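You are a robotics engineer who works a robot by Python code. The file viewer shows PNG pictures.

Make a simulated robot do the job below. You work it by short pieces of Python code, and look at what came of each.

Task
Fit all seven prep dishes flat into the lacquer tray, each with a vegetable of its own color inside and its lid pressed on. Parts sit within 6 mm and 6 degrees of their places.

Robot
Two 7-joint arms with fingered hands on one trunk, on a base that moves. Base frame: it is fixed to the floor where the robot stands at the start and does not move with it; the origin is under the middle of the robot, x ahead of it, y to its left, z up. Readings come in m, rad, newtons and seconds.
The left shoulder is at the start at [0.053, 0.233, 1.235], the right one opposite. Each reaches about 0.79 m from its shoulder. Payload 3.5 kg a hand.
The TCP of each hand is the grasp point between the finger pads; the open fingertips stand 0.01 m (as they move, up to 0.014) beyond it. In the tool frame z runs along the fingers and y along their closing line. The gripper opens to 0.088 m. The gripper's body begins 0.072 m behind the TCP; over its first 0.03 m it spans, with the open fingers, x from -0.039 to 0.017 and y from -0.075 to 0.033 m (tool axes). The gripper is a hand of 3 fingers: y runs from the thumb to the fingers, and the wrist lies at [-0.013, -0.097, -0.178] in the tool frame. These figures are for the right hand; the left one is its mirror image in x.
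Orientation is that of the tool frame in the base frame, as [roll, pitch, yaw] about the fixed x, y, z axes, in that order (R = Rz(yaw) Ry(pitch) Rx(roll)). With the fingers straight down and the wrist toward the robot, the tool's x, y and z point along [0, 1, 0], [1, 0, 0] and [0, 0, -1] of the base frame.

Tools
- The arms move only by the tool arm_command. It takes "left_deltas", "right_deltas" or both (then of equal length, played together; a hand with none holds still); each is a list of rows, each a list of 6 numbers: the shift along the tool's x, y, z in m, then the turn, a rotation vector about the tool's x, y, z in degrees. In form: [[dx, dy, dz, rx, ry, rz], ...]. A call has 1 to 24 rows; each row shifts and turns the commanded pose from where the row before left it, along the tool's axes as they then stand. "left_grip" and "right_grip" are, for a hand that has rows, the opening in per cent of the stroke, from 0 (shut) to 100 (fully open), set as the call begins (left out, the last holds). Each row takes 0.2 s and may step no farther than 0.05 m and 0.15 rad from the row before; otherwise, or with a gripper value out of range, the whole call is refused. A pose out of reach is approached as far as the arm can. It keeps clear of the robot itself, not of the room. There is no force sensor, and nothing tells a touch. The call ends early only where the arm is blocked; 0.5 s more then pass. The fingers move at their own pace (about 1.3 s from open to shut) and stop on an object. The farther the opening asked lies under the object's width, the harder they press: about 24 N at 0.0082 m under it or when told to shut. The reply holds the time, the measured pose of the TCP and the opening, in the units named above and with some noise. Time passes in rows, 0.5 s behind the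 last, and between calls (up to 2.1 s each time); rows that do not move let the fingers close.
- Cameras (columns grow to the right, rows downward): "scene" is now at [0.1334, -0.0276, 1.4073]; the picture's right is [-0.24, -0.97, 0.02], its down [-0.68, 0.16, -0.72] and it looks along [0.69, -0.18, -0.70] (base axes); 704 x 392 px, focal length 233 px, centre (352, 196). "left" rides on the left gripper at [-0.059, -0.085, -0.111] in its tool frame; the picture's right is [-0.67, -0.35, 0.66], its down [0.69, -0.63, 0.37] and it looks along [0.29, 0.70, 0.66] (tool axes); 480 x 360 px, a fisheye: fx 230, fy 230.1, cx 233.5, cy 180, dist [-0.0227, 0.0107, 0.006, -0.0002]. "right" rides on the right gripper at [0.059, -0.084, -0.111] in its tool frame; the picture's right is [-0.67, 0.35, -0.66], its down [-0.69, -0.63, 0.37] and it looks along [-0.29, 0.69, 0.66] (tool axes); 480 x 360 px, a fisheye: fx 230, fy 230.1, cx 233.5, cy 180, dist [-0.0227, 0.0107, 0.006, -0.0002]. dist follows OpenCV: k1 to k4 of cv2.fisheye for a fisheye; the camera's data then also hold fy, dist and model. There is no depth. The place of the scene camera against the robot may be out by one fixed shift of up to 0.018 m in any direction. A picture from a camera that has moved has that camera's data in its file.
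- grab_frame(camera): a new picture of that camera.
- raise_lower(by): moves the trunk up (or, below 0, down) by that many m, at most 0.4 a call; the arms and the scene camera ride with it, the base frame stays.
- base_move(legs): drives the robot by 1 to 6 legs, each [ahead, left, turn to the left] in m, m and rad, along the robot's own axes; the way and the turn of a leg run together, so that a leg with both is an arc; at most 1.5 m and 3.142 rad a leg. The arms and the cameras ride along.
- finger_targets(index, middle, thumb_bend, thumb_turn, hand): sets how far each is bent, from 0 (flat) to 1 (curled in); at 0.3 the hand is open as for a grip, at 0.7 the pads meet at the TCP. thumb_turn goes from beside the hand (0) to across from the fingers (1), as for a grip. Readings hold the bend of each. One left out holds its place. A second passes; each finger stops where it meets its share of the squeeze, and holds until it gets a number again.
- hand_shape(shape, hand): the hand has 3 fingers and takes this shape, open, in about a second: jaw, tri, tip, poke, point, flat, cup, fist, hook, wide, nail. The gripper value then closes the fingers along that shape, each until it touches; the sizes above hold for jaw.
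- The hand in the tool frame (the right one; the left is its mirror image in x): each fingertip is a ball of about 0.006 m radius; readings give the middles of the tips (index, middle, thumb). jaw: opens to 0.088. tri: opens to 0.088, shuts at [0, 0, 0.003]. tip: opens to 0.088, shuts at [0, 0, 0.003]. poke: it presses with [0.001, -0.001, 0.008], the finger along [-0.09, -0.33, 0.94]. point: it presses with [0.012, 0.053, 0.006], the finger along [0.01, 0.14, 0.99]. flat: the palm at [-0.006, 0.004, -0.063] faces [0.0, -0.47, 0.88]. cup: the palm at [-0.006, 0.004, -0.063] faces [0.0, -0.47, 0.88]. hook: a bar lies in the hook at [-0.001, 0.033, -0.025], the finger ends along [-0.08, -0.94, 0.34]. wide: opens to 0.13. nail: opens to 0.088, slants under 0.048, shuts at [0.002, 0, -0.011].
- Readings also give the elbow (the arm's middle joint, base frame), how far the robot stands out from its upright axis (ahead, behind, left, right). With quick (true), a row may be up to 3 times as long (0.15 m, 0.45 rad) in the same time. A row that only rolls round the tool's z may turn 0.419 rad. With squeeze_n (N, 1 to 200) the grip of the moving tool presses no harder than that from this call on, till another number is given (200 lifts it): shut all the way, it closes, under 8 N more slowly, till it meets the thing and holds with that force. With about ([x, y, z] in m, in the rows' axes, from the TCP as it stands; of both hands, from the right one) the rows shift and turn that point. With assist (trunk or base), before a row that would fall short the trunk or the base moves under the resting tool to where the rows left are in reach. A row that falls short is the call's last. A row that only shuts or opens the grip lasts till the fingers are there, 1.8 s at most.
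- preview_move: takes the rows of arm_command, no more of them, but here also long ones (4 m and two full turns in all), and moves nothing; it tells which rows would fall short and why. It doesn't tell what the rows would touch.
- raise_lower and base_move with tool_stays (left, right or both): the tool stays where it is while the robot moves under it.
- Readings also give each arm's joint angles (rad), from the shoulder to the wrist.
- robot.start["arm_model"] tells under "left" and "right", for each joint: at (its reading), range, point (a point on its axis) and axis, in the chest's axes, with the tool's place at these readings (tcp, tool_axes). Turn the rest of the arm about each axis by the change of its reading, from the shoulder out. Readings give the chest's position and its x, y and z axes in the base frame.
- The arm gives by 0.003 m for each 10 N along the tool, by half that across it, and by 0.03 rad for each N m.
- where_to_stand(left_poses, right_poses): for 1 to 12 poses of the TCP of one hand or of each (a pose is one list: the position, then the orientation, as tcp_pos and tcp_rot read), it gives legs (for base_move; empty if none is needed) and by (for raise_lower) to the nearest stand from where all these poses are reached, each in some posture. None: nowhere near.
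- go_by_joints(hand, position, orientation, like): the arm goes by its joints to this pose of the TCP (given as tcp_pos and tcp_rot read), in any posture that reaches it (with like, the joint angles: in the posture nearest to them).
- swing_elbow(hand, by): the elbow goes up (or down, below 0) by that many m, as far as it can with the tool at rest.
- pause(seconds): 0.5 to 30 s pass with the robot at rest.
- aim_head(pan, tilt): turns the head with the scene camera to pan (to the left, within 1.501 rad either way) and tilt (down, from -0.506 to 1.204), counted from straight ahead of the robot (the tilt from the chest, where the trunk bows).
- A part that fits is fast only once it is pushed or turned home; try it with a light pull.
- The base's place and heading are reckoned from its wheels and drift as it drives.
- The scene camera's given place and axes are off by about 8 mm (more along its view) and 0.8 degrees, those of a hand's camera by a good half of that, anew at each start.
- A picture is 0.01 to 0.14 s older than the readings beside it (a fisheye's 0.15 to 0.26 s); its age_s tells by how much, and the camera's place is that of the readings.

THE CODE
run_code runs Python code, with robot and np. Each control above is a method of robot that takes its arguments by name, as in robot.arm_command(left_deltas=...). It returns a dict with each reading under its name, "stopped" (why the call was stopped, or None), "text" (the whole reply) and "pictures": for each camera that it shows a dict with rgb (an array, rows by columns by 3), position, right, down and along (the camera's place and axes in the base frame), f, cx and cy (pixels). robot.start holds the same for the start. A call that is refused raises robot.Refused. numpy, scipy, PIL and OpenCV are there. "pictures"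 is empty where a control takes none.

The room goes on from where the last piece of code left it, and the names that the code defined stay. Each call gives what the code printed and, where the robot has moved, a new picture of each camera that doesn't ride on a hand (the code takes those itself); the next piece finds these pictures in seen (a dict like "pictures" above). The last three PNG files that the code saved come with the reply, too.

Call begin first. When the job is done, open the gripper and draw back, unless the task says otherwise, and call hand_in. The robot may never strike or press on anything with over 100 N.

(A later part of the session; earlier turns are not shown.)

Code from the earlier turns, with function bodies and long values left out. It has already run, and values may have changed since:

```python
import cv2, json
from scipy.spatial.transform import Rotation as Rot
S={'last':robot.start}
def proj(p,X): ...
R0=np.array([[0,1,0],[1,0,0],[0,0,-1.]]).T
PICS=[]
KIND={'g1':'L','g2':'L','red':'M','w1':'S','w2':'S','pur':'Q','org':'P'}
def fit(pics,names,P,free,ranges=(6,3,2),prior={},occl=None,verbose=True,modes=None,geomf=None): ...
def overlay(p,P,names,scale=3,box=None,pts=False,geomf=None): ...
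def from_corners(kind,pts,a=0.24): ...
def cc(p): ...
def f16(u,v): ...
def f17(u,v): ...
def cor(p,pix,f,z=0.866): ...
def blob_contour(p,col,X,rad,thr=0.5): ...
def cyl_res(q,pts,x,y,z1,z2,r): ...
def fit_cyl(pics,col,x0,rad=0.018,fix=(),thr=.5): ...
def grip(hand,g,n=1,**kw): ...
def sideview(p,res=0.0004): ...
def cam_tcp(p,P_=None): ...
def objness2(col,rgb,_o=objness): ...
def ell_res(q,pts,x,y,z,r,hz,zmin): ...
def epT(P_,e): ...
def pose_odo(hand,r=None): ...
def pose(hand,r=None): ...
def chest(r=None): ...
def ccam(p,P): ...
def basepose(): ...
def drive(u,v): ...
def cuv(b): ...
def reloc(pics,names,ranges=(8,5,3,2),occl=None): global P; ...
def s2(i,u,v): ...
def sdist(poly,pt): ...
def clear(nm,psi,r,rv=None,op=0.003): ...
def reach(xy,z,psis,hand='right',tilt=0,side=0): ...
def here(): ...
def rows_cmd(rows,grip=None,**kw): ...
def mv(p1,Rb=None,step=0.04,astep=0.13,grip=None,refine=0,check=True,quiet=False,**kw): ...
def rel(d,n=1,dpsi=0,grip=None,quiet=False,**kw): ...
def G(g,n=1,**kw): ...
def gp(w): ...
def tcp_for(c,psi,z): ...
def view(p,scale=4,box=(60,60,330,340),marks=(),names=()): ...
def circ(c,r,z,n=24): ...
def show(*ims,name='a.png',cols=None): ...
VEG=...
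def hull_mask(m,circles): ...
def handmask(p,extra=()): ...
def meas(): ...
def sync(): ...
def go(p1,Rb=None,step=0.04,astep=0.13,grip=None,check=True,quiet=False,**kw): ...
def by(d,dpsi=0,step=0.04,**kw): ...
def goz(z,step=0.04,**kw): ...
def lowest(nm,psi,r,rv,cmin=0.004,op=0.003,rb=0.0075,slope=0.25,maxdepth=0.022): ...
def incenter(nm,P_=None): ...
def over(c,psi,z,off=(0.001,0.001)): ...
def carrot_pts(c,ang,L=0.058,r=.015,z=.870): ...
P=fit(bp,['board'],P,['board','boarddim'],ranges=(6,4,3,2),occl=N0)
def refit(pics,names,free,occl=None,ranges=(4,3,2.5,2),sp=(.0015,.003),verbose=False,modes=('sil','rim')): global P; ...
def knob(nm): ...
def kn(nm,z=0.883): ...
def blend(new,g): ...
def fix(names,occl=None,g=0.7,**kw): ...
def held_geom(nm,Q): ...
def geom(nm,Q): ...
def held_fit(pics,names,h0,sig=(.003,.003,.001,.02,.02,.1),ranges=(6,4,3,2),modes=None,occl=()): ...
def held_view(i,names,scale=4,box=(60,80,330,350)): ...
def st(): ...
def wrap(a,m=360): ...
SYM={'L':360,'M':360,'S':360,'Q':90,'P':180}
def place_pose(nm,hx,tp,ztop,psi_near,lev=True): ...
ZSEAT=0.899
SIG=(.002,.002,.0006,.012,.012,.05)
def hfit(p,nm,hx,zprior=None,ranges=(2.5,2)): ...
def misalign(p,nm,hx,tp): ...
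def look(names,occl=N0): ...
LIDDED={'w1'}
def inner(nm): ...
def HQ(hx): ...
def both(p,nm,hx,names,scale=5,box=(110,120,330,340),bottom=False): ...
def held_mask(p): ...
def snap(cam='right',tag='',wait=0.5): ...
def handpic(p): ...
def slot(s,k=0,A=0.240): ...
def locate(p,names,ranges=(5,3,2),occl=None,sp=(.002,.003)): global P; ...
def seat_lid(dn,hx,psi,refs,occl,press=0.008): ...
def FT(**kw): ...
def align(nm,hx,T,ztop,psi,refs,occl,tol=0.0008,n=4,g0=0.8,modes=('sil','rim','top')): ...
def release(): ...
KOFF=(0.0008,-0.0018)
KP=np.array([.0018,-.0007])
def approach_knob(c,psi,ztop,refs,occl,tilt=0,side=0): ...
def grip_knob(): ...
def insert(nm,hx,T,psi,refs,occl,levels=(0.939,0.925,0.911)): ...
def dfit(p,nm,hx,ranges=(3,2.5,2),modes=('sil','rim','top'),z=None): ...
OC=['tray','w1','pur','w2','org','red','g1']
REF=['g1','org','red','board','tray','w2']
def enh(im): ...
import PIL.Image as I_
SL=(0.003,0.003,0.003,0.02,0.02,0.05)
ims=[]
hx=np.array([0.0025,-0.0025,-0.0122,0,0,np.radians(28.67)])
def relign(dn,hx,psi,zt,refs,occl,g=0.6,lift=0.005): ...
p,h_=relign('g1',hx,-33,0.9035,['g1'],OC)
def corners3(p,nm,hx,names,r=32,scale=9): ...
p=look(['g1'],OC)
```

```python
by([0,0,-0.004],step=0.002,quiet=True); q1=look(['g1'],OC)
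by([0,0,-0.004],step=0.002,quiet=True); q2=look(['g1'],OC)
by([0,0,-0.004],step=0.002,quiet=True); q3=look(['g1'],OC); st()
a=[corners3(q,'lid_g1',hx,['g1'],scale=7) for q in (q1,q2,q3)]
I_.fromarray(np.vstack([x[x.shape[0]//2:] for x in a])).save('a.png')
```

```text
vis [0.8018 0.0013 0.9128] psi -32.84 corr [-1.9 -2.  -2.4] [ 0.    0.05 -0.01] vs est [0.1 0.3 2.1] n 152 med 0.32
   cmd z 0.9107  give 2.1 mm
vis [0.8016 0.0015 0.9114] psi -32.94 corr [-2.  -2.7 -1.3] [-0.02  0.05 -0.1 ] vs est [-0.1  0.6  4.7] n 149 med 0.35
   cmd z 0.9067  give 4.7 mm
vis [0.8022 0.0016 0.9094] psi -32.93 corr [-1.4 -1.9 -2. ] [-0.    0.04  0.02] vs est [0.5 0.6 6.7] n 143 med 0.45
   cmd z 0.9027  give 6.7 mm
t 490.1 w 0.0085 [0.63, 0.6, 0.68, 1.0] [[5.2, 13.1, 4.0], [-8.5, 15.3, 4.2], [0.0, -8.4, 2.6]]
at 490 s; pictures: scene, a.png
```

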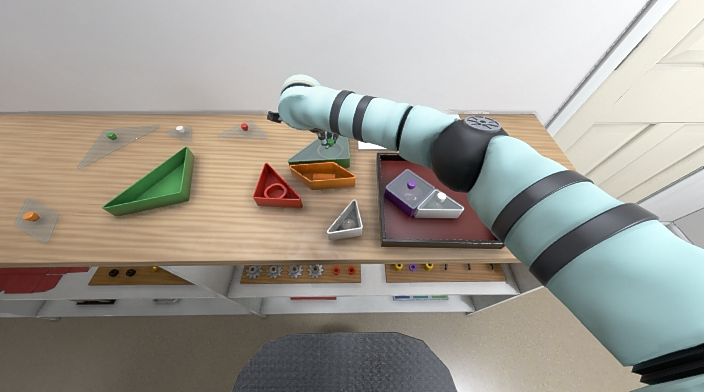

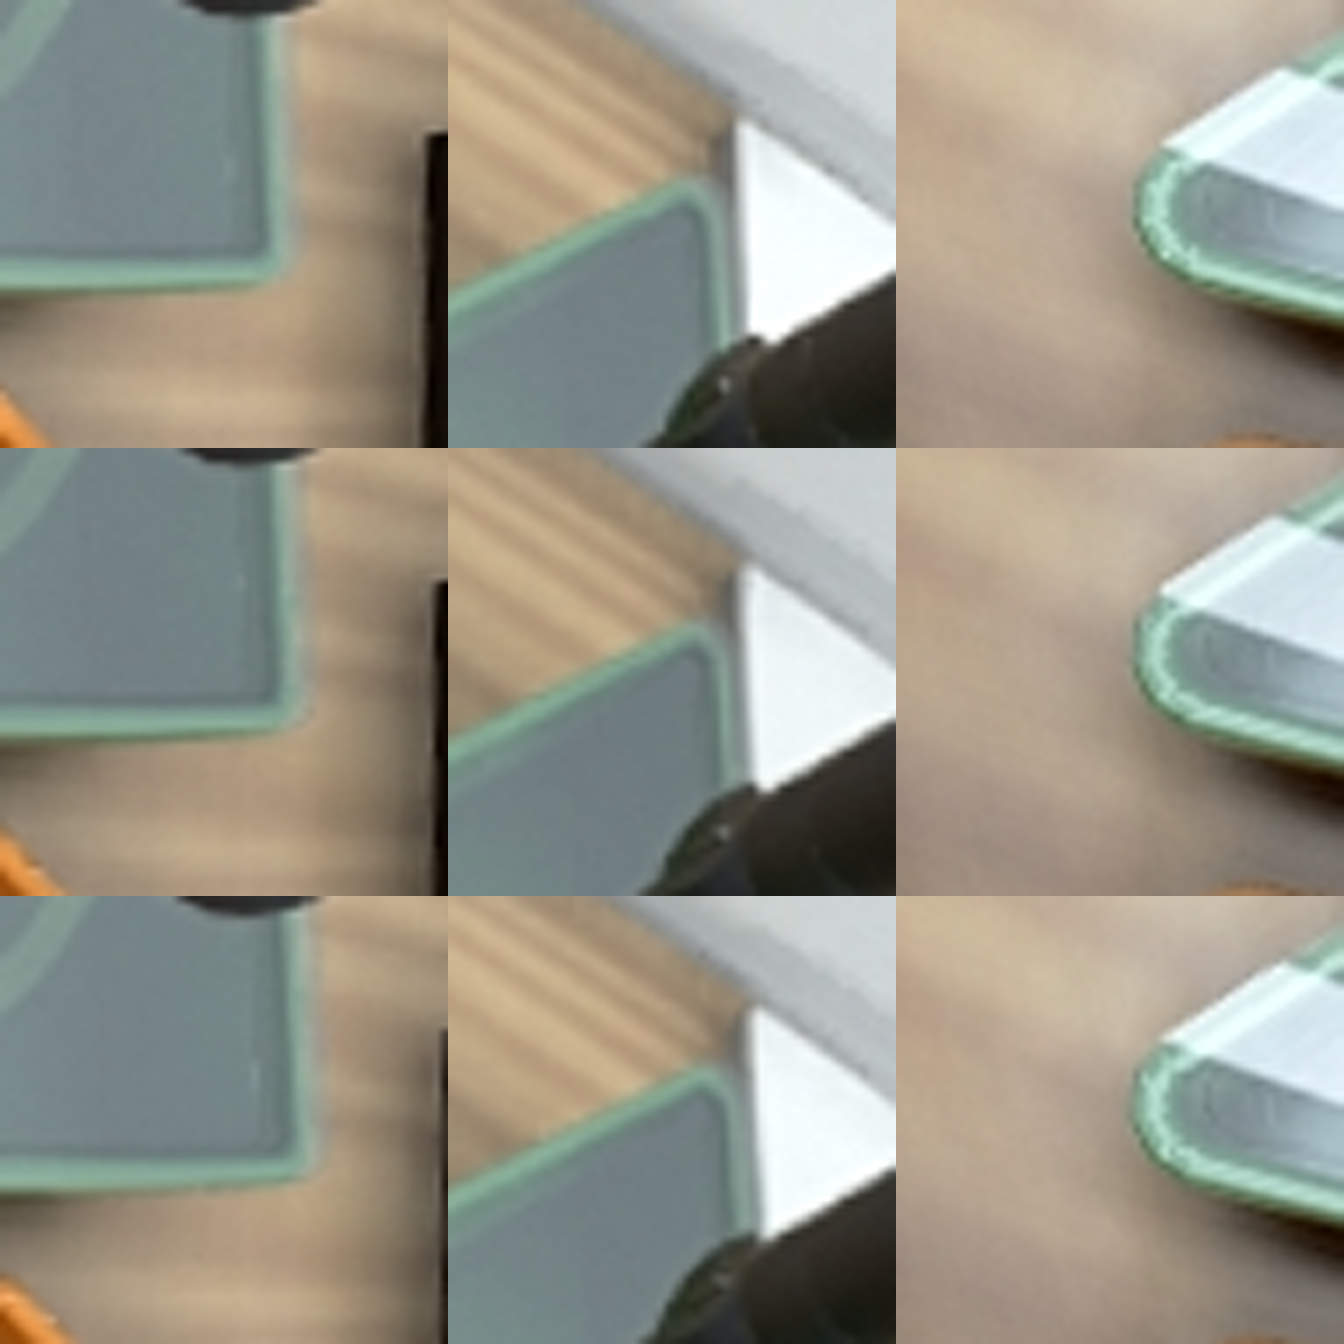

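```python
by([0,0,-0.003],step=0.002,quiet=True); q3=look(['g1'],OC)
by([0,0,0.011],step=0.003,quiet=True); q4=look(['g1'],OC)
LIDDED.add('g1'); release()
goz(0.97,quiet=True)
print(reach(knob('g1'),0.912,[20,30,41,50,60])); T=slot('L2'); Z=dict(P); Z['g1']=T; print(T,reach(incenter('g1',Z),0.92,[-30,-20,-10,0,10]))
go(*over(knob('g1'),41,0.97),grip=gp(0.036))
p=fix(REF,occl=OC,g=0.8); refit([p],REF,['g1','org'],occl=OC)
show(view(p,3,(0,20,480,360),names=['g1','org','tray','board']))
```

```text
vis [0.8026 0.0015 0.9088] psi -32.79 corr [-2.3 -3.2 -1.9] [-0.03  0.05 -0.02] vs est [0.9 0.5 9.1] n 142 med 0.36
   cmd z 0.8997  give 9.1 mm
vis [0.8022 0.0016 0.9112] psi -32.86 corr [ 0.4 -3.  -1.7] [-0.03  0.01 -0.02] vs est [0.5 0.6 0.5] n 140 med 0.33
   cmd z 0.9107  give 0.5 mm
t 493.9 w 0.0231 [0.6, 0.61, 0.57, 1.0] [[5.7, 14.6, 3.7], [-9.6, 15.4, 4.1], [-2.4, -22.2, 2.9]]
t 494.9 w 0.0346 [0.54, 0.55, 0.52, 1.0] [[4.7, 23.2, 3.5], [-8.4, 22.5, 2.8], [-2.0, -26.0, 2.4]]
20:1.1/1.11 30:1.1/1.11 41:1.0/1.11 50:1.0/1.11 60:0.8/1.11
[ 0.7014 -0.2388 -0.9594] -30:1.9/1.12 -20:1.9/1.12 -10:1.9/1.13 0:1.9/1.13 10:1.9/1.13
go [ 0.804  -0.0006  0.97  ] psi 41.0 read-err [2.6 2.6 2.6] [ 0.32 -0.02 -0.06] w 0.0358 elb 1.13
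vis [0.806  0.0008 0.9758] psi 40.74 corr [-1.1 -1.   3.3] [-0.1  -0.03 -0.16] vs est [0.7 0.1 4.5] n 375 med 0.41
g1 [ 0.8079  0.0069 -0.0809] moved [-3.3  2.7] -0.4 deg sd [0.4 0.4 3.6]
org [ 0.7187  0.0294 -1.6216] moved [-0.9 -0.8] -0.1 deg sd [0.4 0.4 3.1]
n [415] med [0.19]
at 500 s; pictures: scene, a.png
```

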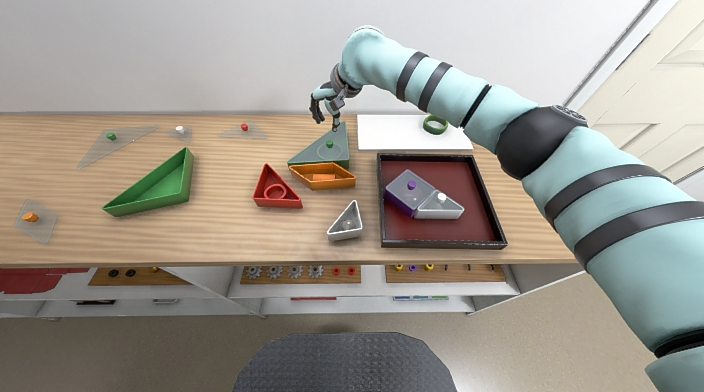

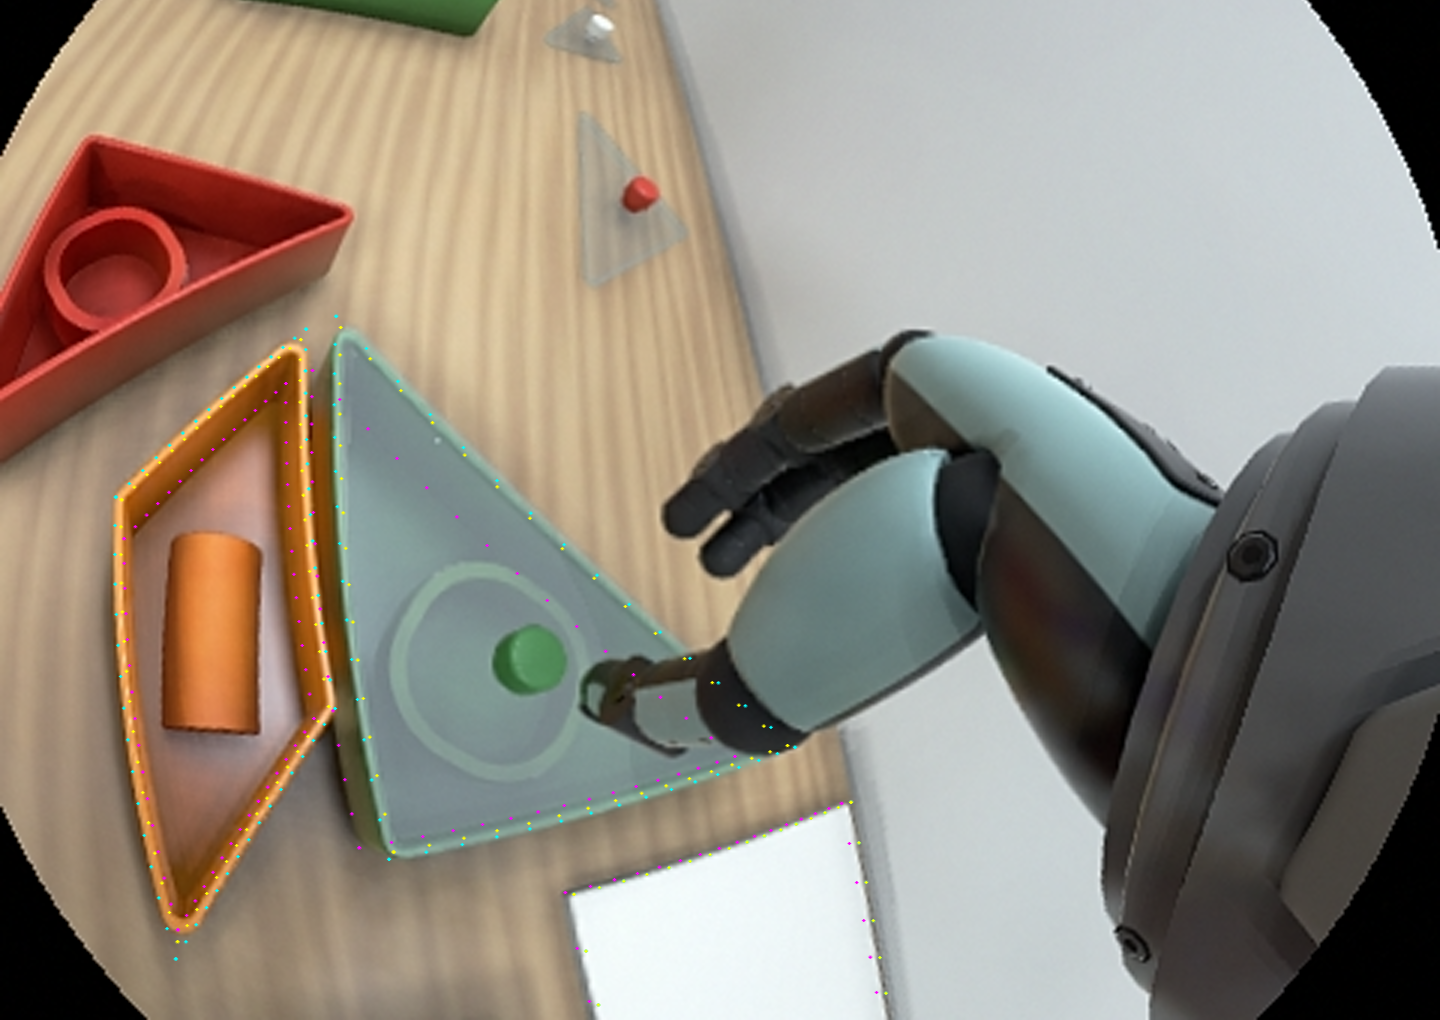

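```python
p=fix(REF,occl=OC,g=0.9); refit([p,PICS[-2]],REF,['g1','org'],occl=OC)
p=approach_knob(knob('g1'),41,ZSEAT,REF,OC); refit([p,PICS[-2],PICS[-3]],REF,['g1'],occl=OC)
t,R=cam_tcp(p); print('knob in H',((R@R0.T).T@(np.r_[knob('g1'),ZSEAT]-t)*1000).round(1),KOFF)
show(view(p,4,(60,60,330,340),marks=[circ(knob('g1'),.009,ZSEAT+.017)],names=['g1','org']))
```

```text
vis [0.8047 0.0021 0.9715] psi 40.79 corr [-1.2  0.3 -0.1] [ 0.    0.02 -0.13] vs est [-1.1  1.3 -3.4] n 414 med 0.19
g1 [ 0.8077  0.0069 -0.0813] moved [-0.2  0.1] -0.0 deg sd [0.3 0.3 2.5]
org [ 0.7185  0.0294 -1.6216] moved [-0.1  0. ] -0.0 deg sd [0.3 0.3 2.2]
n [416, 417] med [0.18, 0.18]
vis [ 0.7977 -0.0004  0.9419] psi 41.13 corr [-2.6  0.8  0. ] [ 0.01  0.03 -0.11] vs est [-0.9 -0.6  0.4] n 374 med 0.24
vis [0.7988 0.0006 0.9282] psi 41.17 corr [-1.8  1.  -0.7] [-0.05 -0.05 -0.18] vs est [ 0.2  0.5 -0.3] n 364 med 0.26
vis [0.799  0.0003 0.9108] psi 40.79 corr [-2.6  0.8 -1.1] [-0.01  0.03 -0.14] vs est [ 0.4  0.1 -0.7] n 304 med 0.34
g1 [ 0.8078  0.0069 -0.0809] moved [ 0.1 -0. ] 0.0 deg sd [0.1 0.2 2.3]
n [307, 361, 374] med [0.33, 0.25, 0.23]
knob in H [  1.4  -0.7 -11.7] (0.0008, -0.0018)
at 505 s; pictures: scene, a.png
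```

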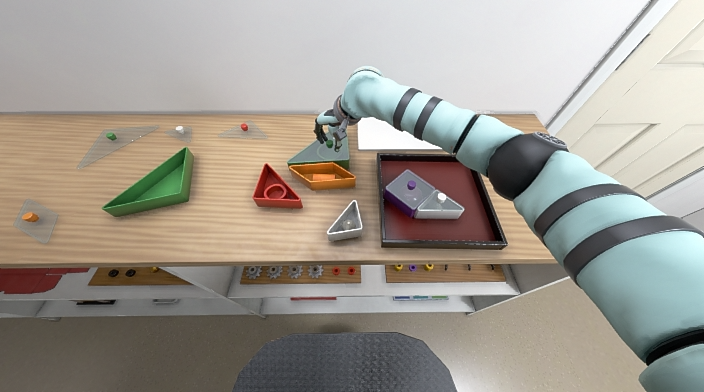

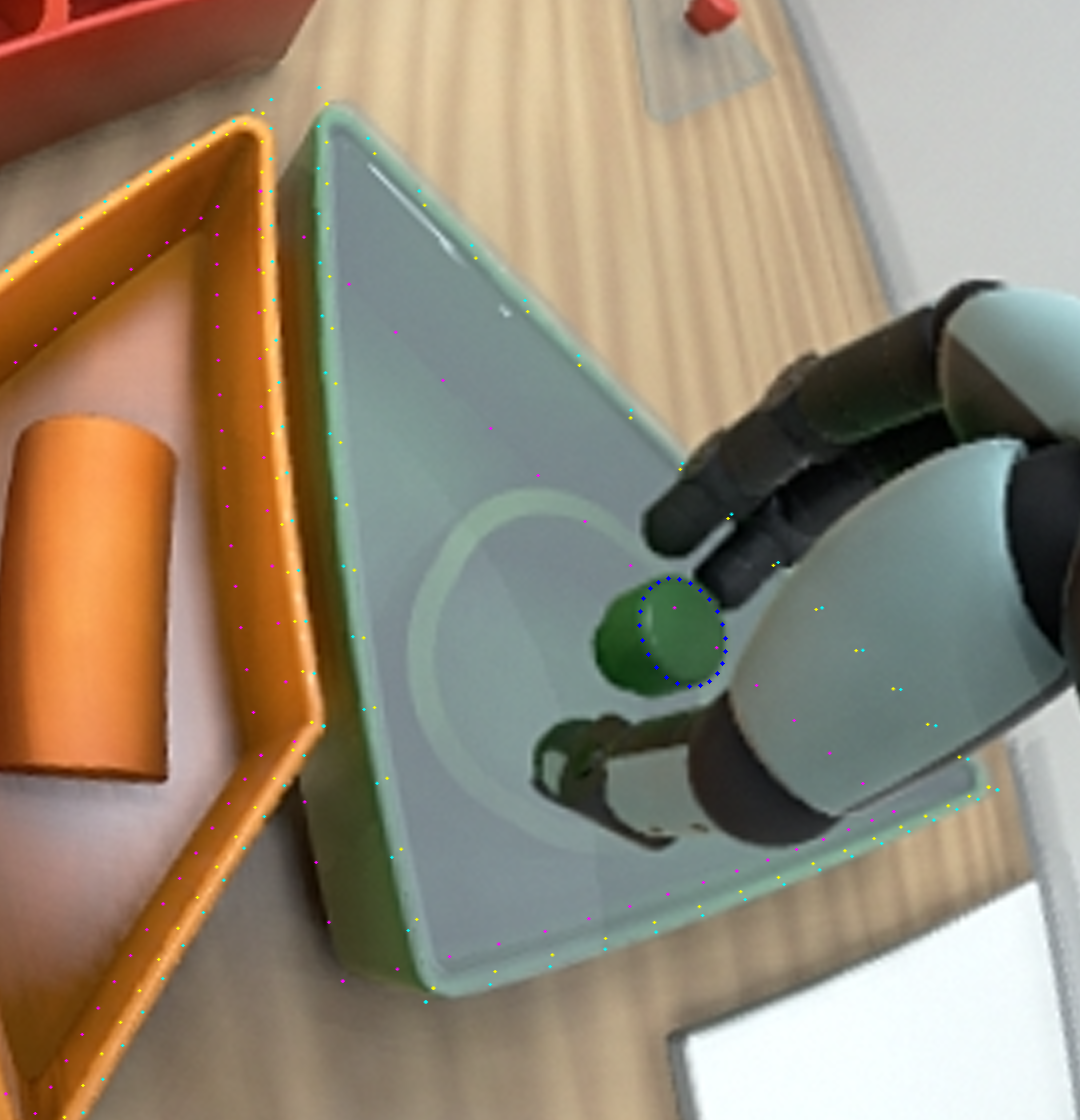

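```python
grip_knob(); p0=snap()
hx=np.array([*KP,-0.012,0,0,P['g1'][2]-np.radians(41)]); S['zk']=-0.012
hx=dfit(p0,'g1',hx)
by([0,0,0.004],step=0.002,quiet=True); p1=snap(); h1=dfit(p1,'g1',hx)
by([0,0,0.005],step=0.002,quiet=True); p2=snap(); h2=dfit(p2,'g1',h1); st()
show(both(p0,'g1',hx,[],3,(90,60,330,340),True),both(p2,'g1',h2,[],3,(90,60,330,340),True))
```

```text
t 505.6 w 0.0237 [0.6, 0.6, 0.57, 1.0] [[5.3, 17.5, 3.6], [-9.0, 16.4, 3.1], [0.0, -21.0, 2.7]]
t 506.8 w 0.0104 [0.63, 0.63, 0.67, 1.0] [[4.7, 13.8, 2.8], [-9.3, 14.6, 3.8], [1.8, -10.8, 3.6]]
t 507.3 w 0.0104 [0.63, 0.62, 0.67, 1.0] [[5.4, 13.9, 2.5], [-9.3, 14.6, 3.8], [1.8, -10.8, 3.6]]
held xyz [  1.9  -0.8 -12.6] tilt [0.31 0.62] theta -45.17 sd [0.2 0.3 0.6] [0.4 0.7 0.2] n 120 med 0.11
held xyz [  3.   -1.9 -12.3] tilt [-1.56  1.06] theta -41.65 sd [0.3 0.4 0.6] [0.4 0.7 0.2] n 121 med 0.26
held xyz [  3.2  -2.  -12.5] tilt [-1.22  1.45] theta -41.18 sd [0.2 0.4 0.5] [0.4 0.6 0.2] n 129 med 0.27
t 510.7 w 0.0104 [0.62, 0.62, 0.66, 1.0] [[5.4, 13.9, 2.5], [-9.5, 15.3, 4.0], [-0.4, -10.4, 2.6]]
at 511 s; pictures: scene, a.png
```

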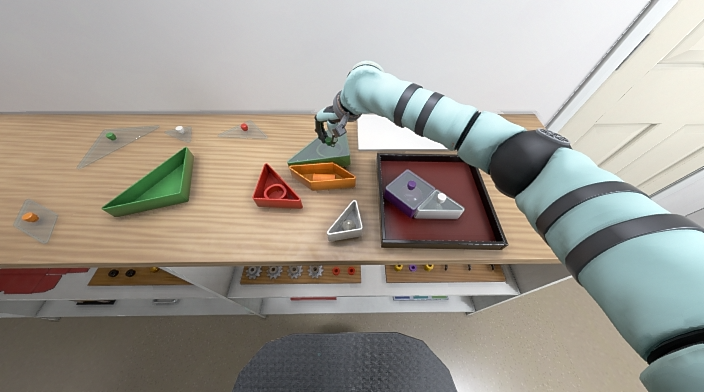

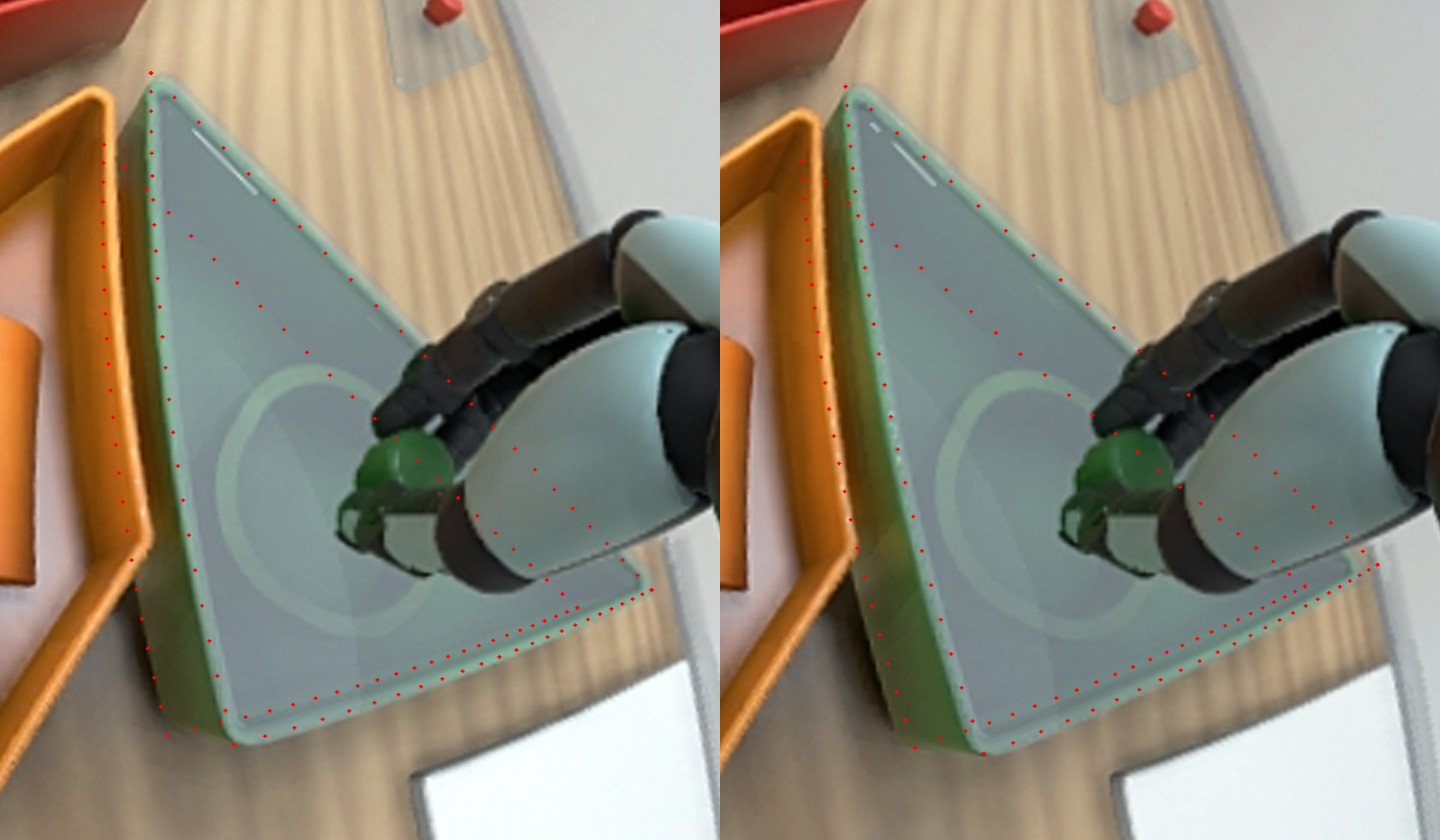

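```python
hx=h2; S['zk']=-0.0125
goz(0.945,step=0.006,quiet=True); p=snap(); hx=dfit(p,'g1',hx)
goz(0.988,step=0.01,quiet=True)
T=slot('L2'); psi=np.degrees(T[2]-hx[5]); print(psi)
t,R=place_pose('g1',hx,T,0.975,psi); go(t,R,step=0.015,astep=0.06)
OC2=['tray','w1','pur','w2','org','red']; REF2=['tray','w1','pur','board','org','w2']
p=fix(REF2,occl=OC2,g=0.8); hx=dfit(p,'g1',hx); misalign(p,'g1',hx,T); st()
P['g1']=T.copy(); P['g1_z']=np.array([0.008])
show(both(p,'g1',hx,['tray','w1','pur','g1'],4,(0,40,400,360),True))
```

```text
held xyz [  2.7  -1.5 -12.8] tilt [-0.46  3.3 ] theta -41.48 sd [0.2 0.4 0.6] [0.4 0.7 0.3] n 128 med 0.33
-13.486441543393486
go [ 0.689  -0.235   0.9877] psi -13.5 read-err [ 2.9 -0.7 -0.4] [0.2  0.08 0.23] w 0.0103 elb 1.16
vis [ 0.6908 -0.2352  0.9869] psi -13.29 corr [-0.5  0.6  0.1] [-0.08  0.05 -0.07] vs est [ 0.4  0.2 -0.5] n 185 med 0.25
held xyz [  0.   -0.9 -12.8] tilt [-0.49  1.96] theta -40.76 sd [0.4 0.3 0.6] [0.4 1.  0.3] n 105 med 0.14
  part vs target: dxy mm [-0.6  1. ] top z 0.9741 dth 0.94 tilt [-1.2  0.2]
t 518.7 w 0.0103 [0.63, 0.61, 0.66, 1.0] [[5.4, 13.9, 2.5], [-9.5, 15.3, 4.0], [-0.4, -10.4, 2.6]]
at 519 s; pictures: scene, a.png
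```

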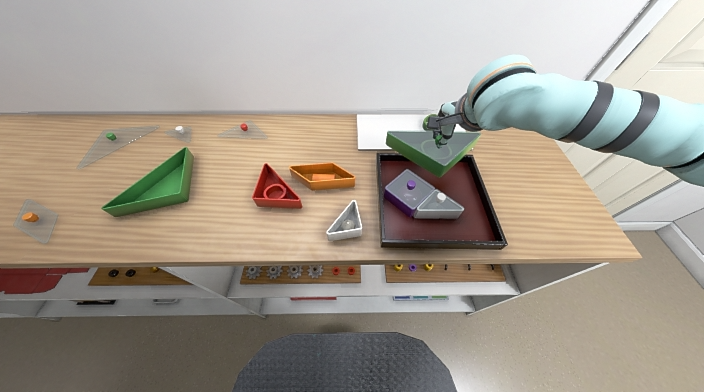

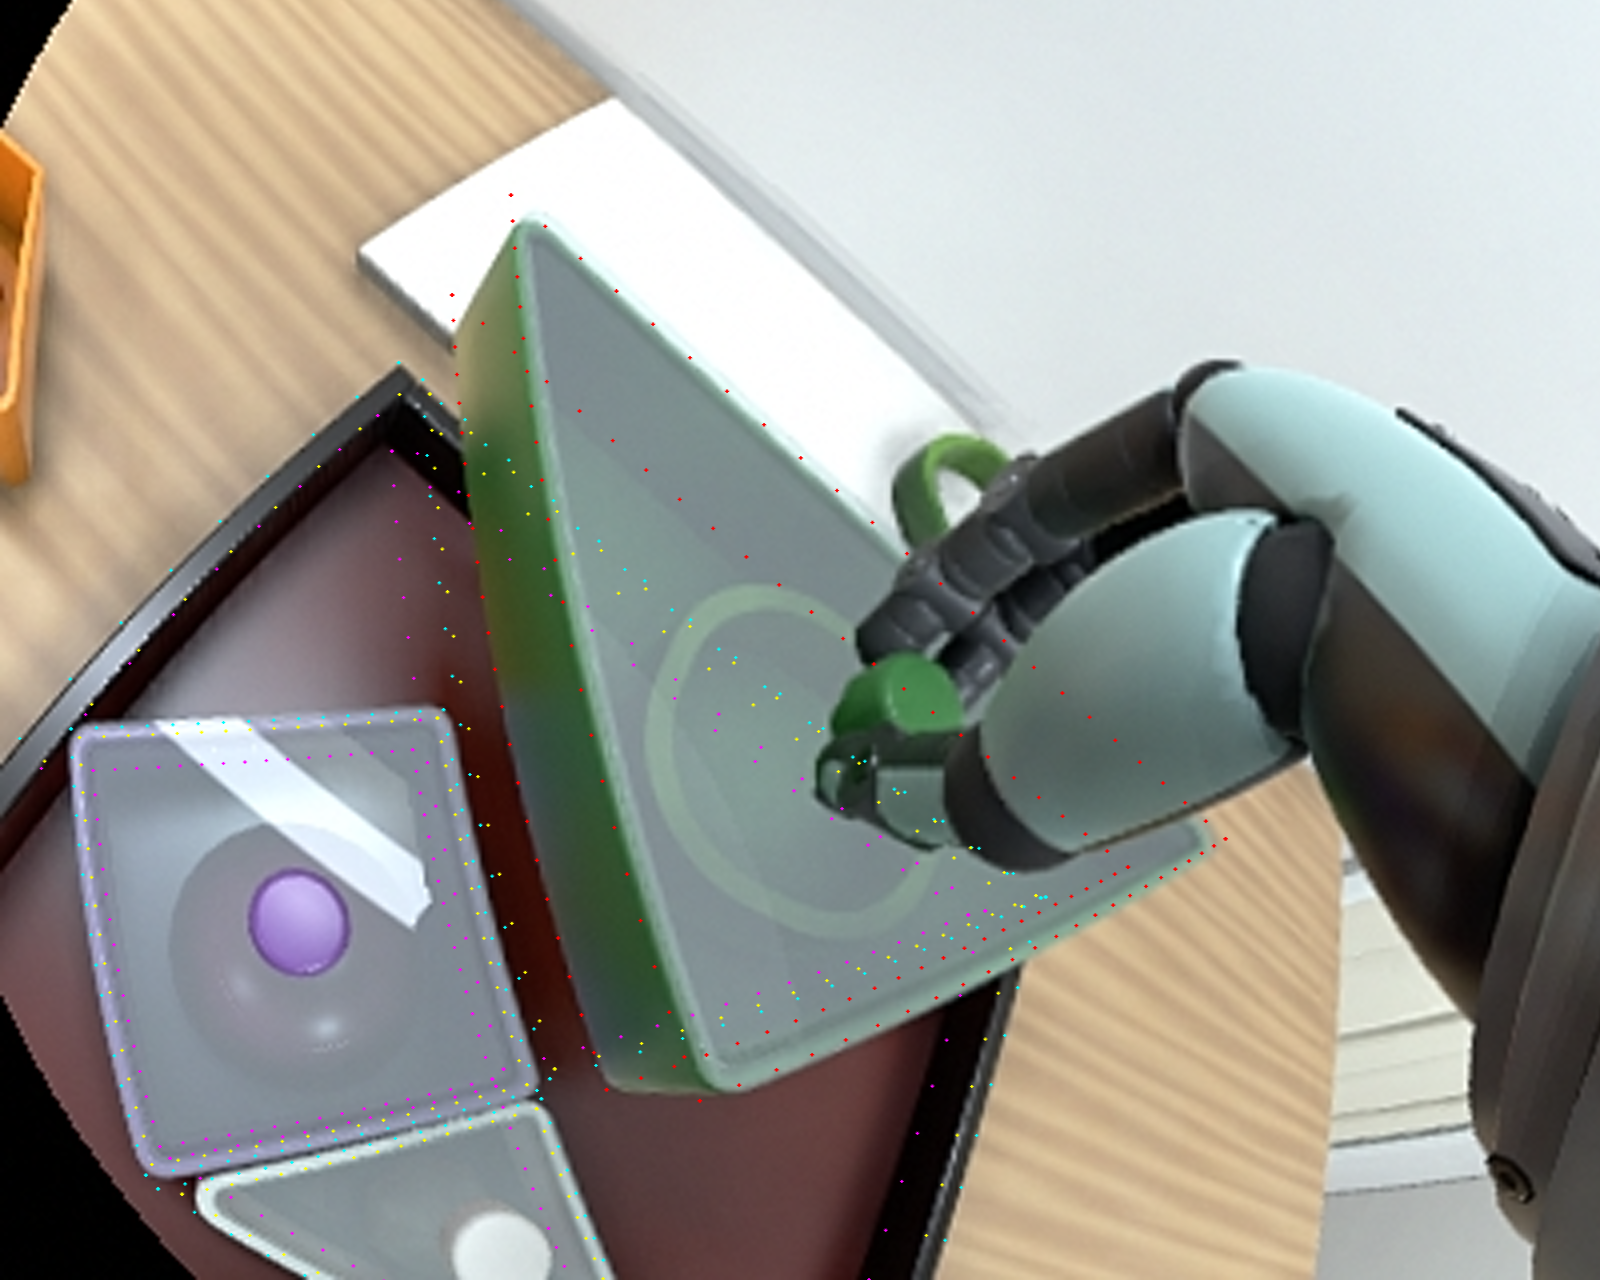

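```python
def knobmark(im,p,nm,hx,scale,box):
    Q=HQ(hx); c=ccam(handpic(p),Q); Rl=(Rot.from_rotvec([hx[3],hx[4],0])).as_matrix(); V=geom(nm,Q); n=len(V)//6
    top=V[4*n:5*n]; 
    return top
Q=HQ(hx); V=geom('g1',Q); print(V[12:15])
hx,p=align('g1',hx,T,0.950,psi,REF2,OC2)
show(both(p,'g1',hx,['tray','w1','pur','g1'],4,(0,40,400,360),True))
```

```text
[[-0.0663 -0.0058 -0.0125]
 [ 0.0552 -0.1106 -0.0158]
 [ 0.0384  0.1157 -0.0171]]
vis [ 0.6921 -0.2363  0.9643] psi -14.07 corr [ 0.5  0.4 -0.3] [ 0.    0.03 -0.07] vs est [0.3 0.  1.4] n 140 med 0.26
held xyz [  0.   -1.  -12.7] tilt [-0.29  2.23] theta -40.88 sd [0.4 0.4 0.6] [0.4 1.  0.3] n 114 med 0.17
  part vs target: dxy mm [ 0.4 -0.1] top z 0.9515 dth 0.04 tilt [-0.3 -0.1]
vis [ 0.6922 -0.2369  0.9629] psi -14.11 corr [-0.  -1.1  0.3] [-0.06  0.03 -0.07] vs est [ 0.4 -0.8  0.1] n 138 med 0.22
held xyz [ -0.   -0.8 -12.7] tilt [-0.2  2.1] theta -40.90 sd [0.4 0.3 0.6] [0.4 1.1 0.3] n 108 med 0.16
  part vs target: dxy mm [ 0.5 -0.6] top z 0.9501 dth -0.02 tilt [-0.3 -0.2]
at 522 s; pictures: scene, a.png
```

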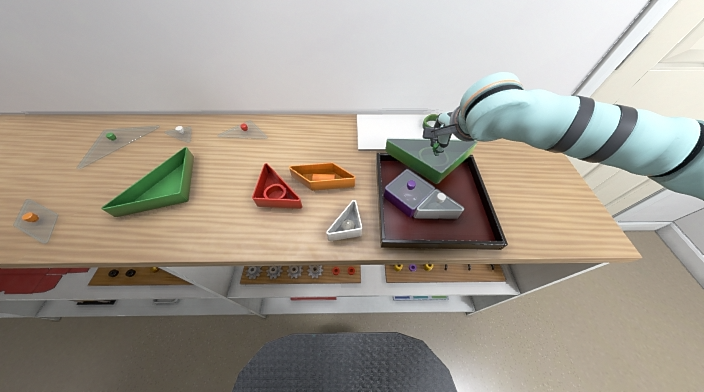

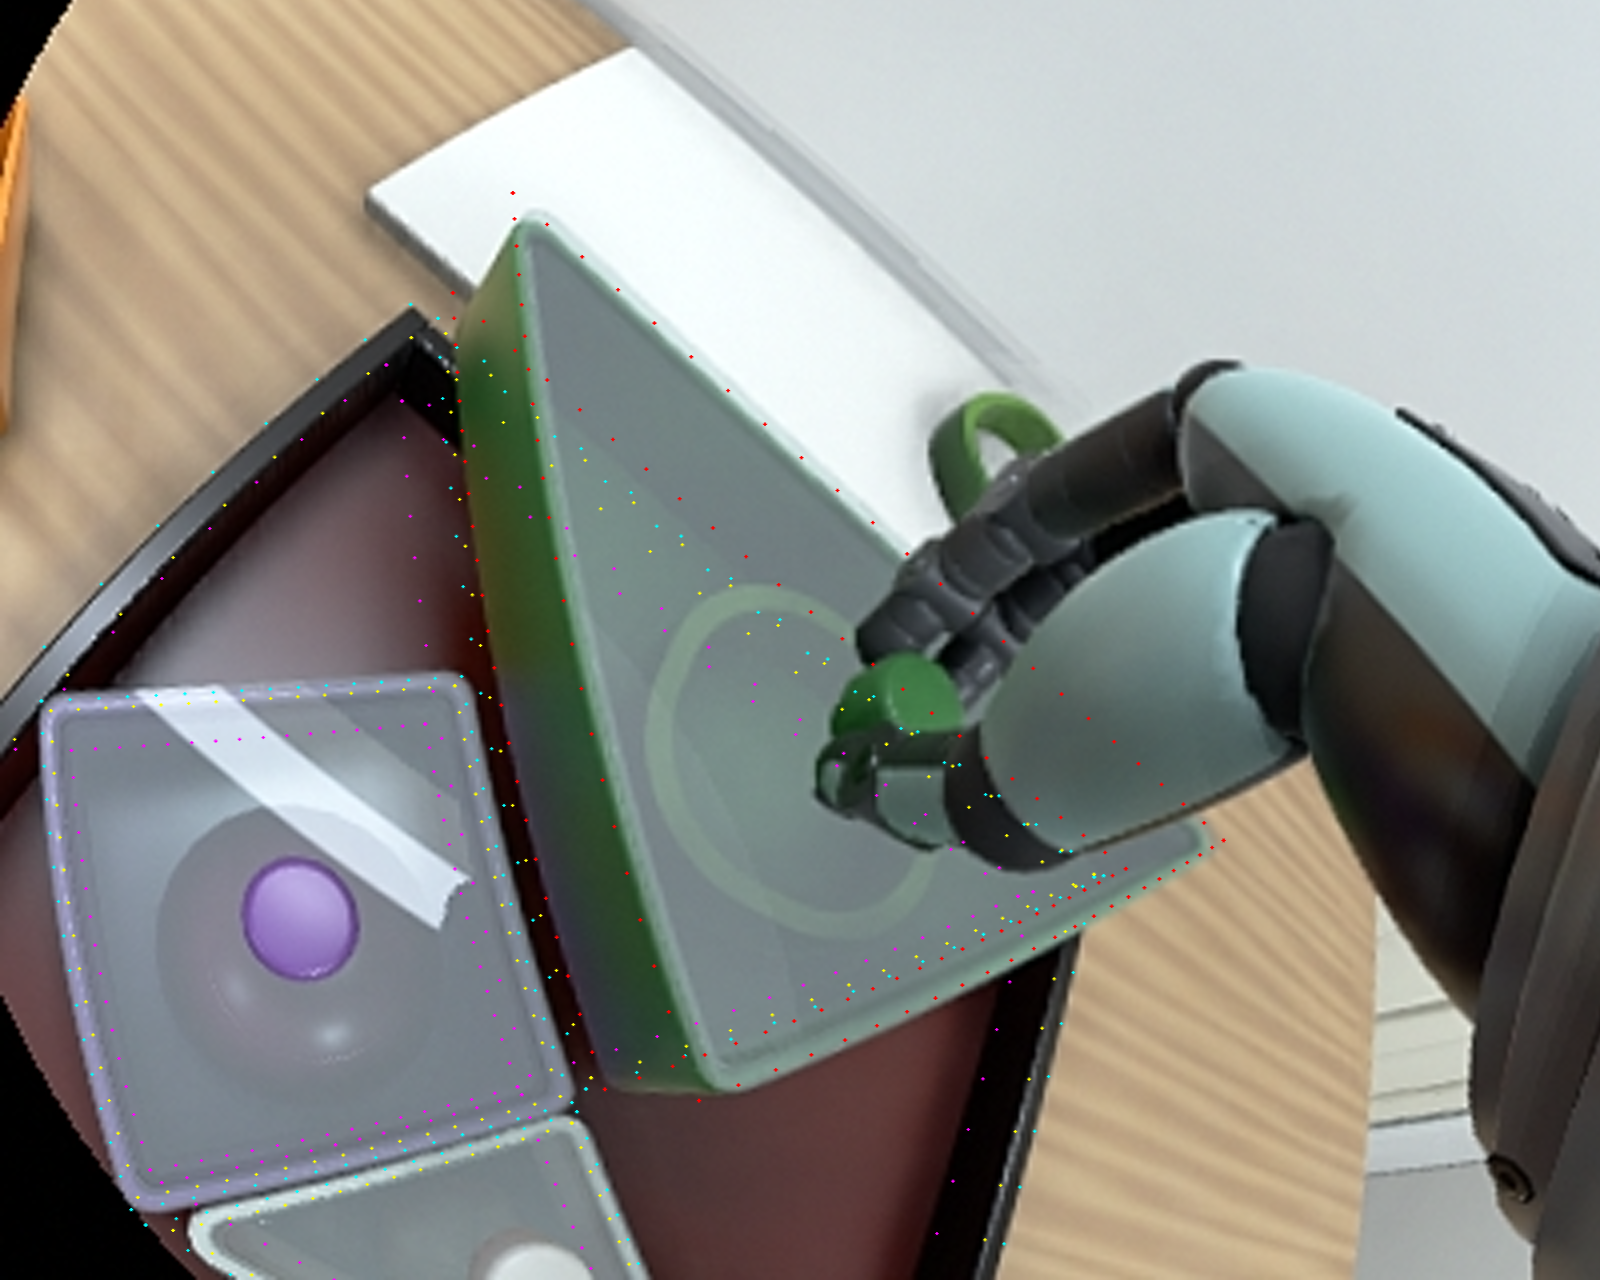

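```python
ok,qs,hx=insert('g1',hx,T,psi,REF2,OC2,levels=(0.939,0.929,0.921,0.912)); st(); print(ok)
show(both(qs[-1],'g1',hx,['tray','w1','pur'],4,(0,40,400,360),False))
```

```text
vis [ 0.692  -0.236   0.9518] psi -14.13 corr [-0.6 -0.3 -0.2] [-0.03  0.07 -0.1 ] vs est [0.2 0.2 0. ] n 135 med 0.24
held xyz [  0.4  -1.3 -13.2] tilt [-0.3   2.28] theta -41.17 sd [0.7 0.6 0.6] [0.5 1.  0.3] n 80 med 0.17
  part vs target: dxy mm [0.2 0.3] top z 0.9390 dth -0.05 tilt [ 0.3 -0.4]
vis [ 0.6915 -0.2361  0.9416] psi -14.13 corr [-0.5  0.5 -0.7] [ 0.02  0.08 -0.12] vs est [-0.3  0.1 -0.1] n 134 med 0.25
held xyz [  0.2  -1.2 -13.2] tilt [-0.45  2.1 ] theta -41.09 sd [0.8 0.7 0.6] [0.5 1.1 0.3] n 80 med 0.15
  part vs target: dxy mm [-0.3  0.1] top z 0.9289 dth -0.06 tilt [0.2 0.3]
vis [ 0.691  -0.2359  0.9334] psi -14.14 corr [-0.6  0.5  0.3] [-0.02  0.09 -0.14] vs est [-0.8  0.3 -0.3] n 131 med 0.23
held xyz [  0.2  -1.2 -13.1] tilt [-0.33  2.04] theta -41.13 sd [0.7 0.6 0.6] [0.5 1.1 0.3] n 82 med 0.16
  part vs target: dxy mm [-0.8  0.3] top z 0.9207 dth -0.07 tilt [0.1 0.2]
vis [ 0.6917 -0.2354  0.9243] psi -14.19 corr [-0.3  2.1 -0.7] [ 0.06  0.09 -0.08] vs est [-0.1  0.8 -0.4] n 116 med 0.19
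held xyz [  0.6  -1.4 -12.4] tilt [-0.51  0.34] theta -40.47 sd [0.7 0.6 0.6] [0.4 1.  0.3] n 84 med 0.13
  part vs target: dxy mm [-0.2  0.8] top z 0.9116 dth -0.13 tilt [0.1 0.2]
vis [ 0.6905 -0.2365  0.9195] psi -14.18 corr [-0.1  0.  -0.1] [ 0.01  0.07 -0.05] vs est [-1.3 -0.3  0.8] n 114 med 0.18
   cmd z 0.9187  give 0.8 mm
  part vs target: dxy mm [-1.3 -0.2] top z 0.9068 dth -0.10 tilt [ 0.  -0.2]
t 528.5 w 0.0101 [0.63, 0.62, 0.66, 1.0] [[5.4, 13.9, 2.5], [-9.5, 15.3, 4.0], [-0.4, -10.4, 2.6]]
True
at 529 s; pictures: scene, a.png
```

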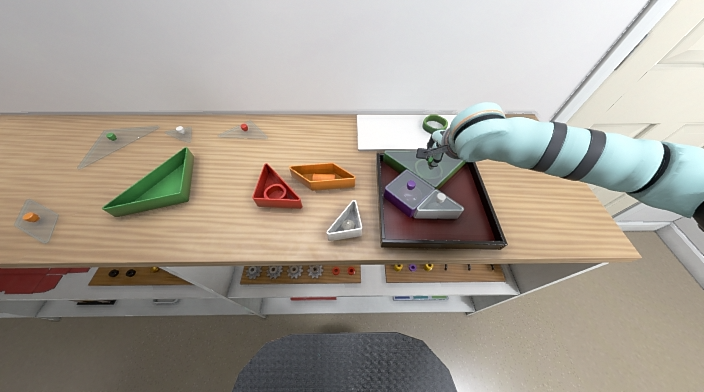

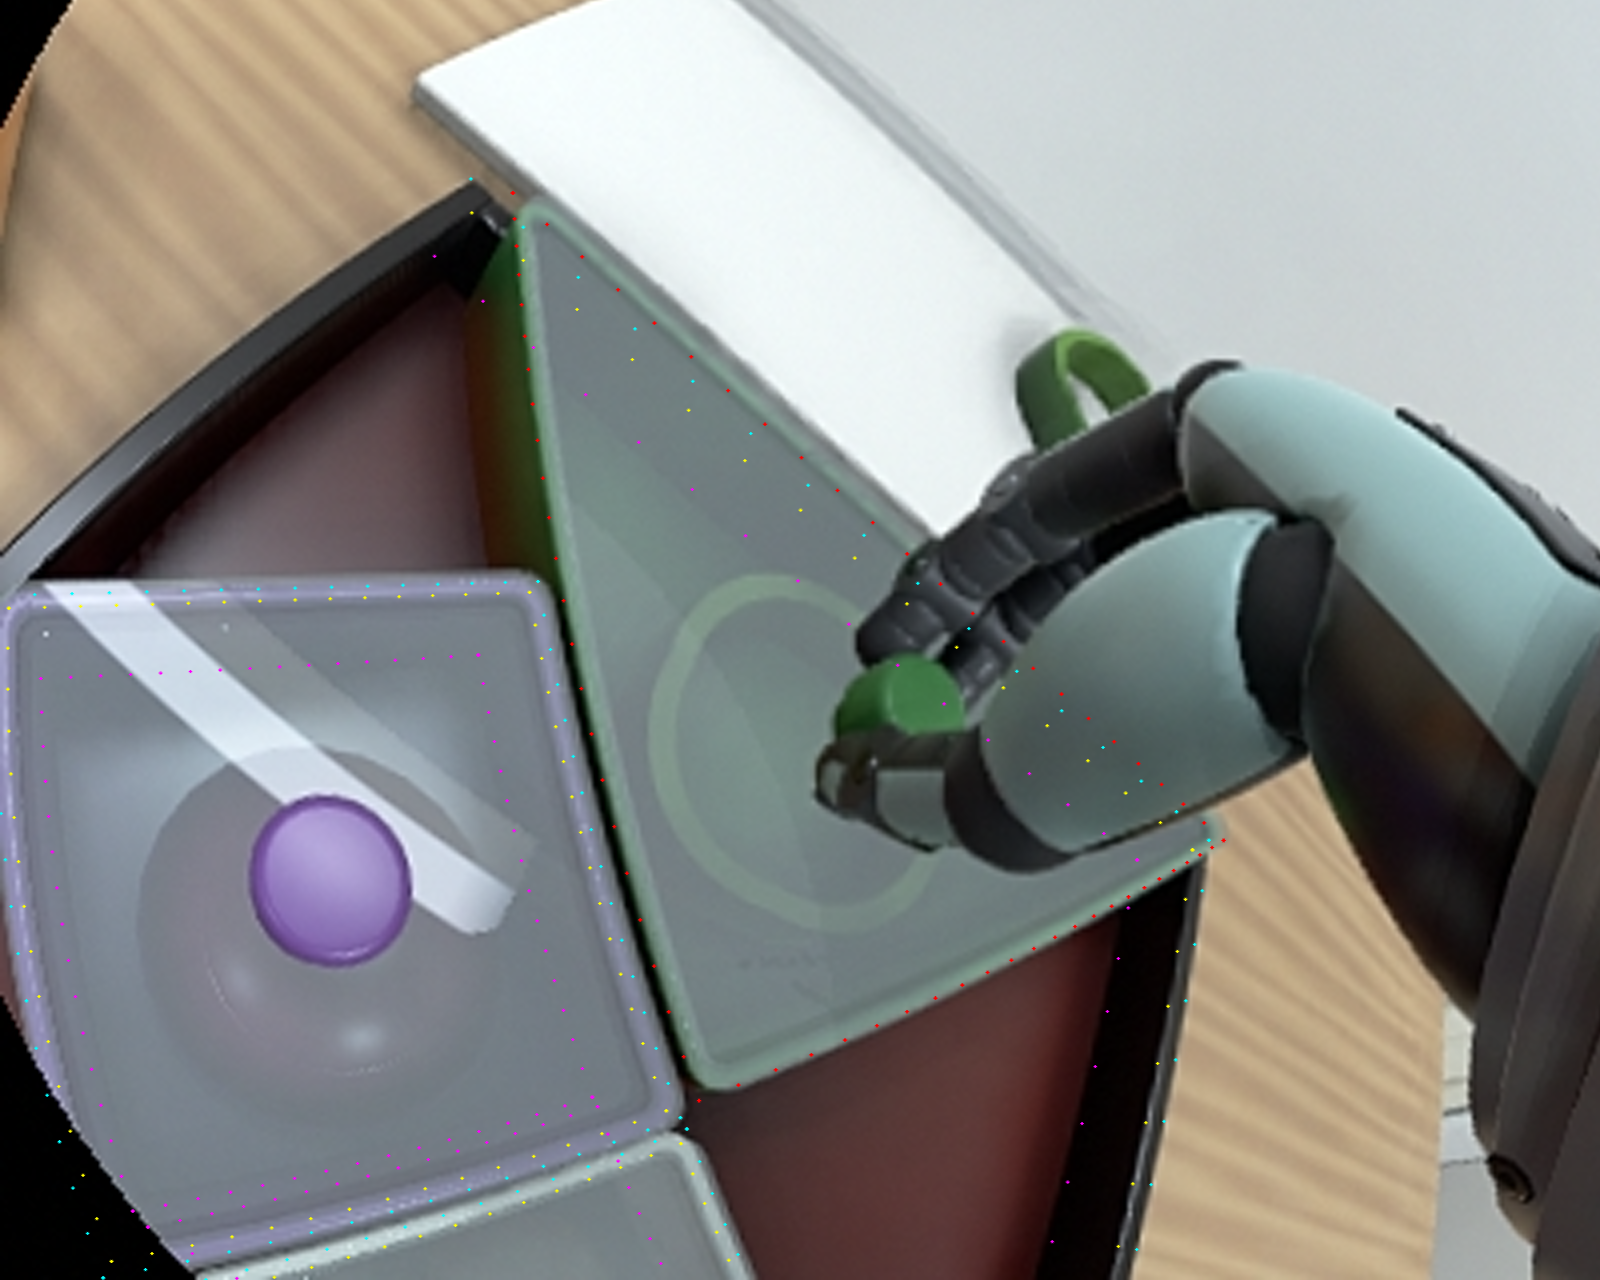

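```python
by([0.0012,0,0.0005],quiet=True); release(); by([0,0,0.04],quiet=True)
OC=['tray','w1','pur','g1','w2','org','red']; REF=['tray','w1','pur','g1','board','org','w2']
t,R=over(knob('g1')+[-0.03,-0.02],20,1.0); go(t,R,grip=gp(0.05))
pa=fix(['tray','board','org','w2','pur','w1'],occl=OC,g=0.8)
t,R=over(knob('g1')+[0.04,-0.04],-45,1.0); go(t,R)
pb=fix(['tray','board','org','w2','pur','w1'],occl=OC,g=0.8)
refit([pa,pb],REF,['g1','pur','w1','tray'],occl=OC)
def report():
    for nm,s in SLOT.items():
        if P[nm+'_z'][0]>0.004:
            T=slot(s); d=P[nm]-T; c,s_=np.cos(P['tray'][2]),np.sin(P['tray'][2])
            print(nm,s,'off (tray axes) mm',(np.array([c*d[0]+s_*d[1],-s_*d[0]+c*d[1]])*1000).round(1),'deg %.1f'%wrap(np.degrees(d[2]),SYM[KIND[nm]]))
SLOT=dict(w1='S1',pur='Q',g1='L2',g2='L1',red='M',org='P',w2='S2'); report()
show(view(pa,2,(0,0,480,360),names=['g1','tray','pur','w1']),view(pb,2,(0,0,480,360),names=['g1','tray','pur','w1'],marks=[circ(VEG['B'][:2],.034,0.890)]))
```

```text
t 530.2 w 0.0252 [0.59, 0.6, 0.57, 1.0] [[4.5, 16.9, 4.7], [-9.4, 17.0, 4.3], [-2.0, -21.8, 3.1]]
t 531.1 w 0.0336 [0.55, 0.56, 0.51, 1.0] [[4.5, 22.2, 3.6], [-10.4, 21.5, 2.9], [-3.3, -25.9, 2.3]]
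go [ 0.6626 -0.2559  1.    ] psi 20.0 read-err [ 0.2 -1.2  0.4] [ 0.29 -0.44 -0.07] w 0.0484 elb 1.18
vis [ 0.6629 -0.256   1.0002] psi 20.04 corr [-1.2  1.1 -0. ] [-0.14  0.18  0.12] vs est [ 0.2  0.5 -0. ] n 444 med 0.25
go [ 0.7334 -0.2771  1.    ] psi -45.0 read-err [-1.1 -1.4 -0.4] [-0.24 -0.01  0.13] w 0.0484 elb 1.19
vis [ 0.7312 -0.2769  0.9993] psi -44.88 corr [-0.9  1.8 -0.1] [ 0.05 -0.04  0.  ] vs est [-1.7  0.9 -0.5] n 165 med 0.15
g1 [ 0.7021 -0.2399 -0.9633] moved [ 0.8 -1.1] -0.2 deg sd [0.3 0.4 2.7]
pur [ 0.6323 -0.1672  0.6156] moved [ 0.1 -0.4] 0.4 deg sd [0.3 0.4 8.9]
w1 [ 0.5832 -0.2189  2.194 ] moved [ 0.  -0.3] 0.2 deg sd [0.4 0.5 6.5]
tray [ 0.6225 -0.225  -0.174 ] moved [-0.1 -0.1] 0.0 deg sd [0.3 0.4 2.9]
n [590, 262] med [0.26, 0.15]
w1 S1 off (tray axes) mm [ 0.1 -0.8] deg 0.7
pur Q off (tray axes) mm [-0.4 -1.4] deg 0.2
g1 L2 off (tray axes) mm [ 1.  -0.9] deg -0.2
at 538 s; pictures: scene, a.png
```

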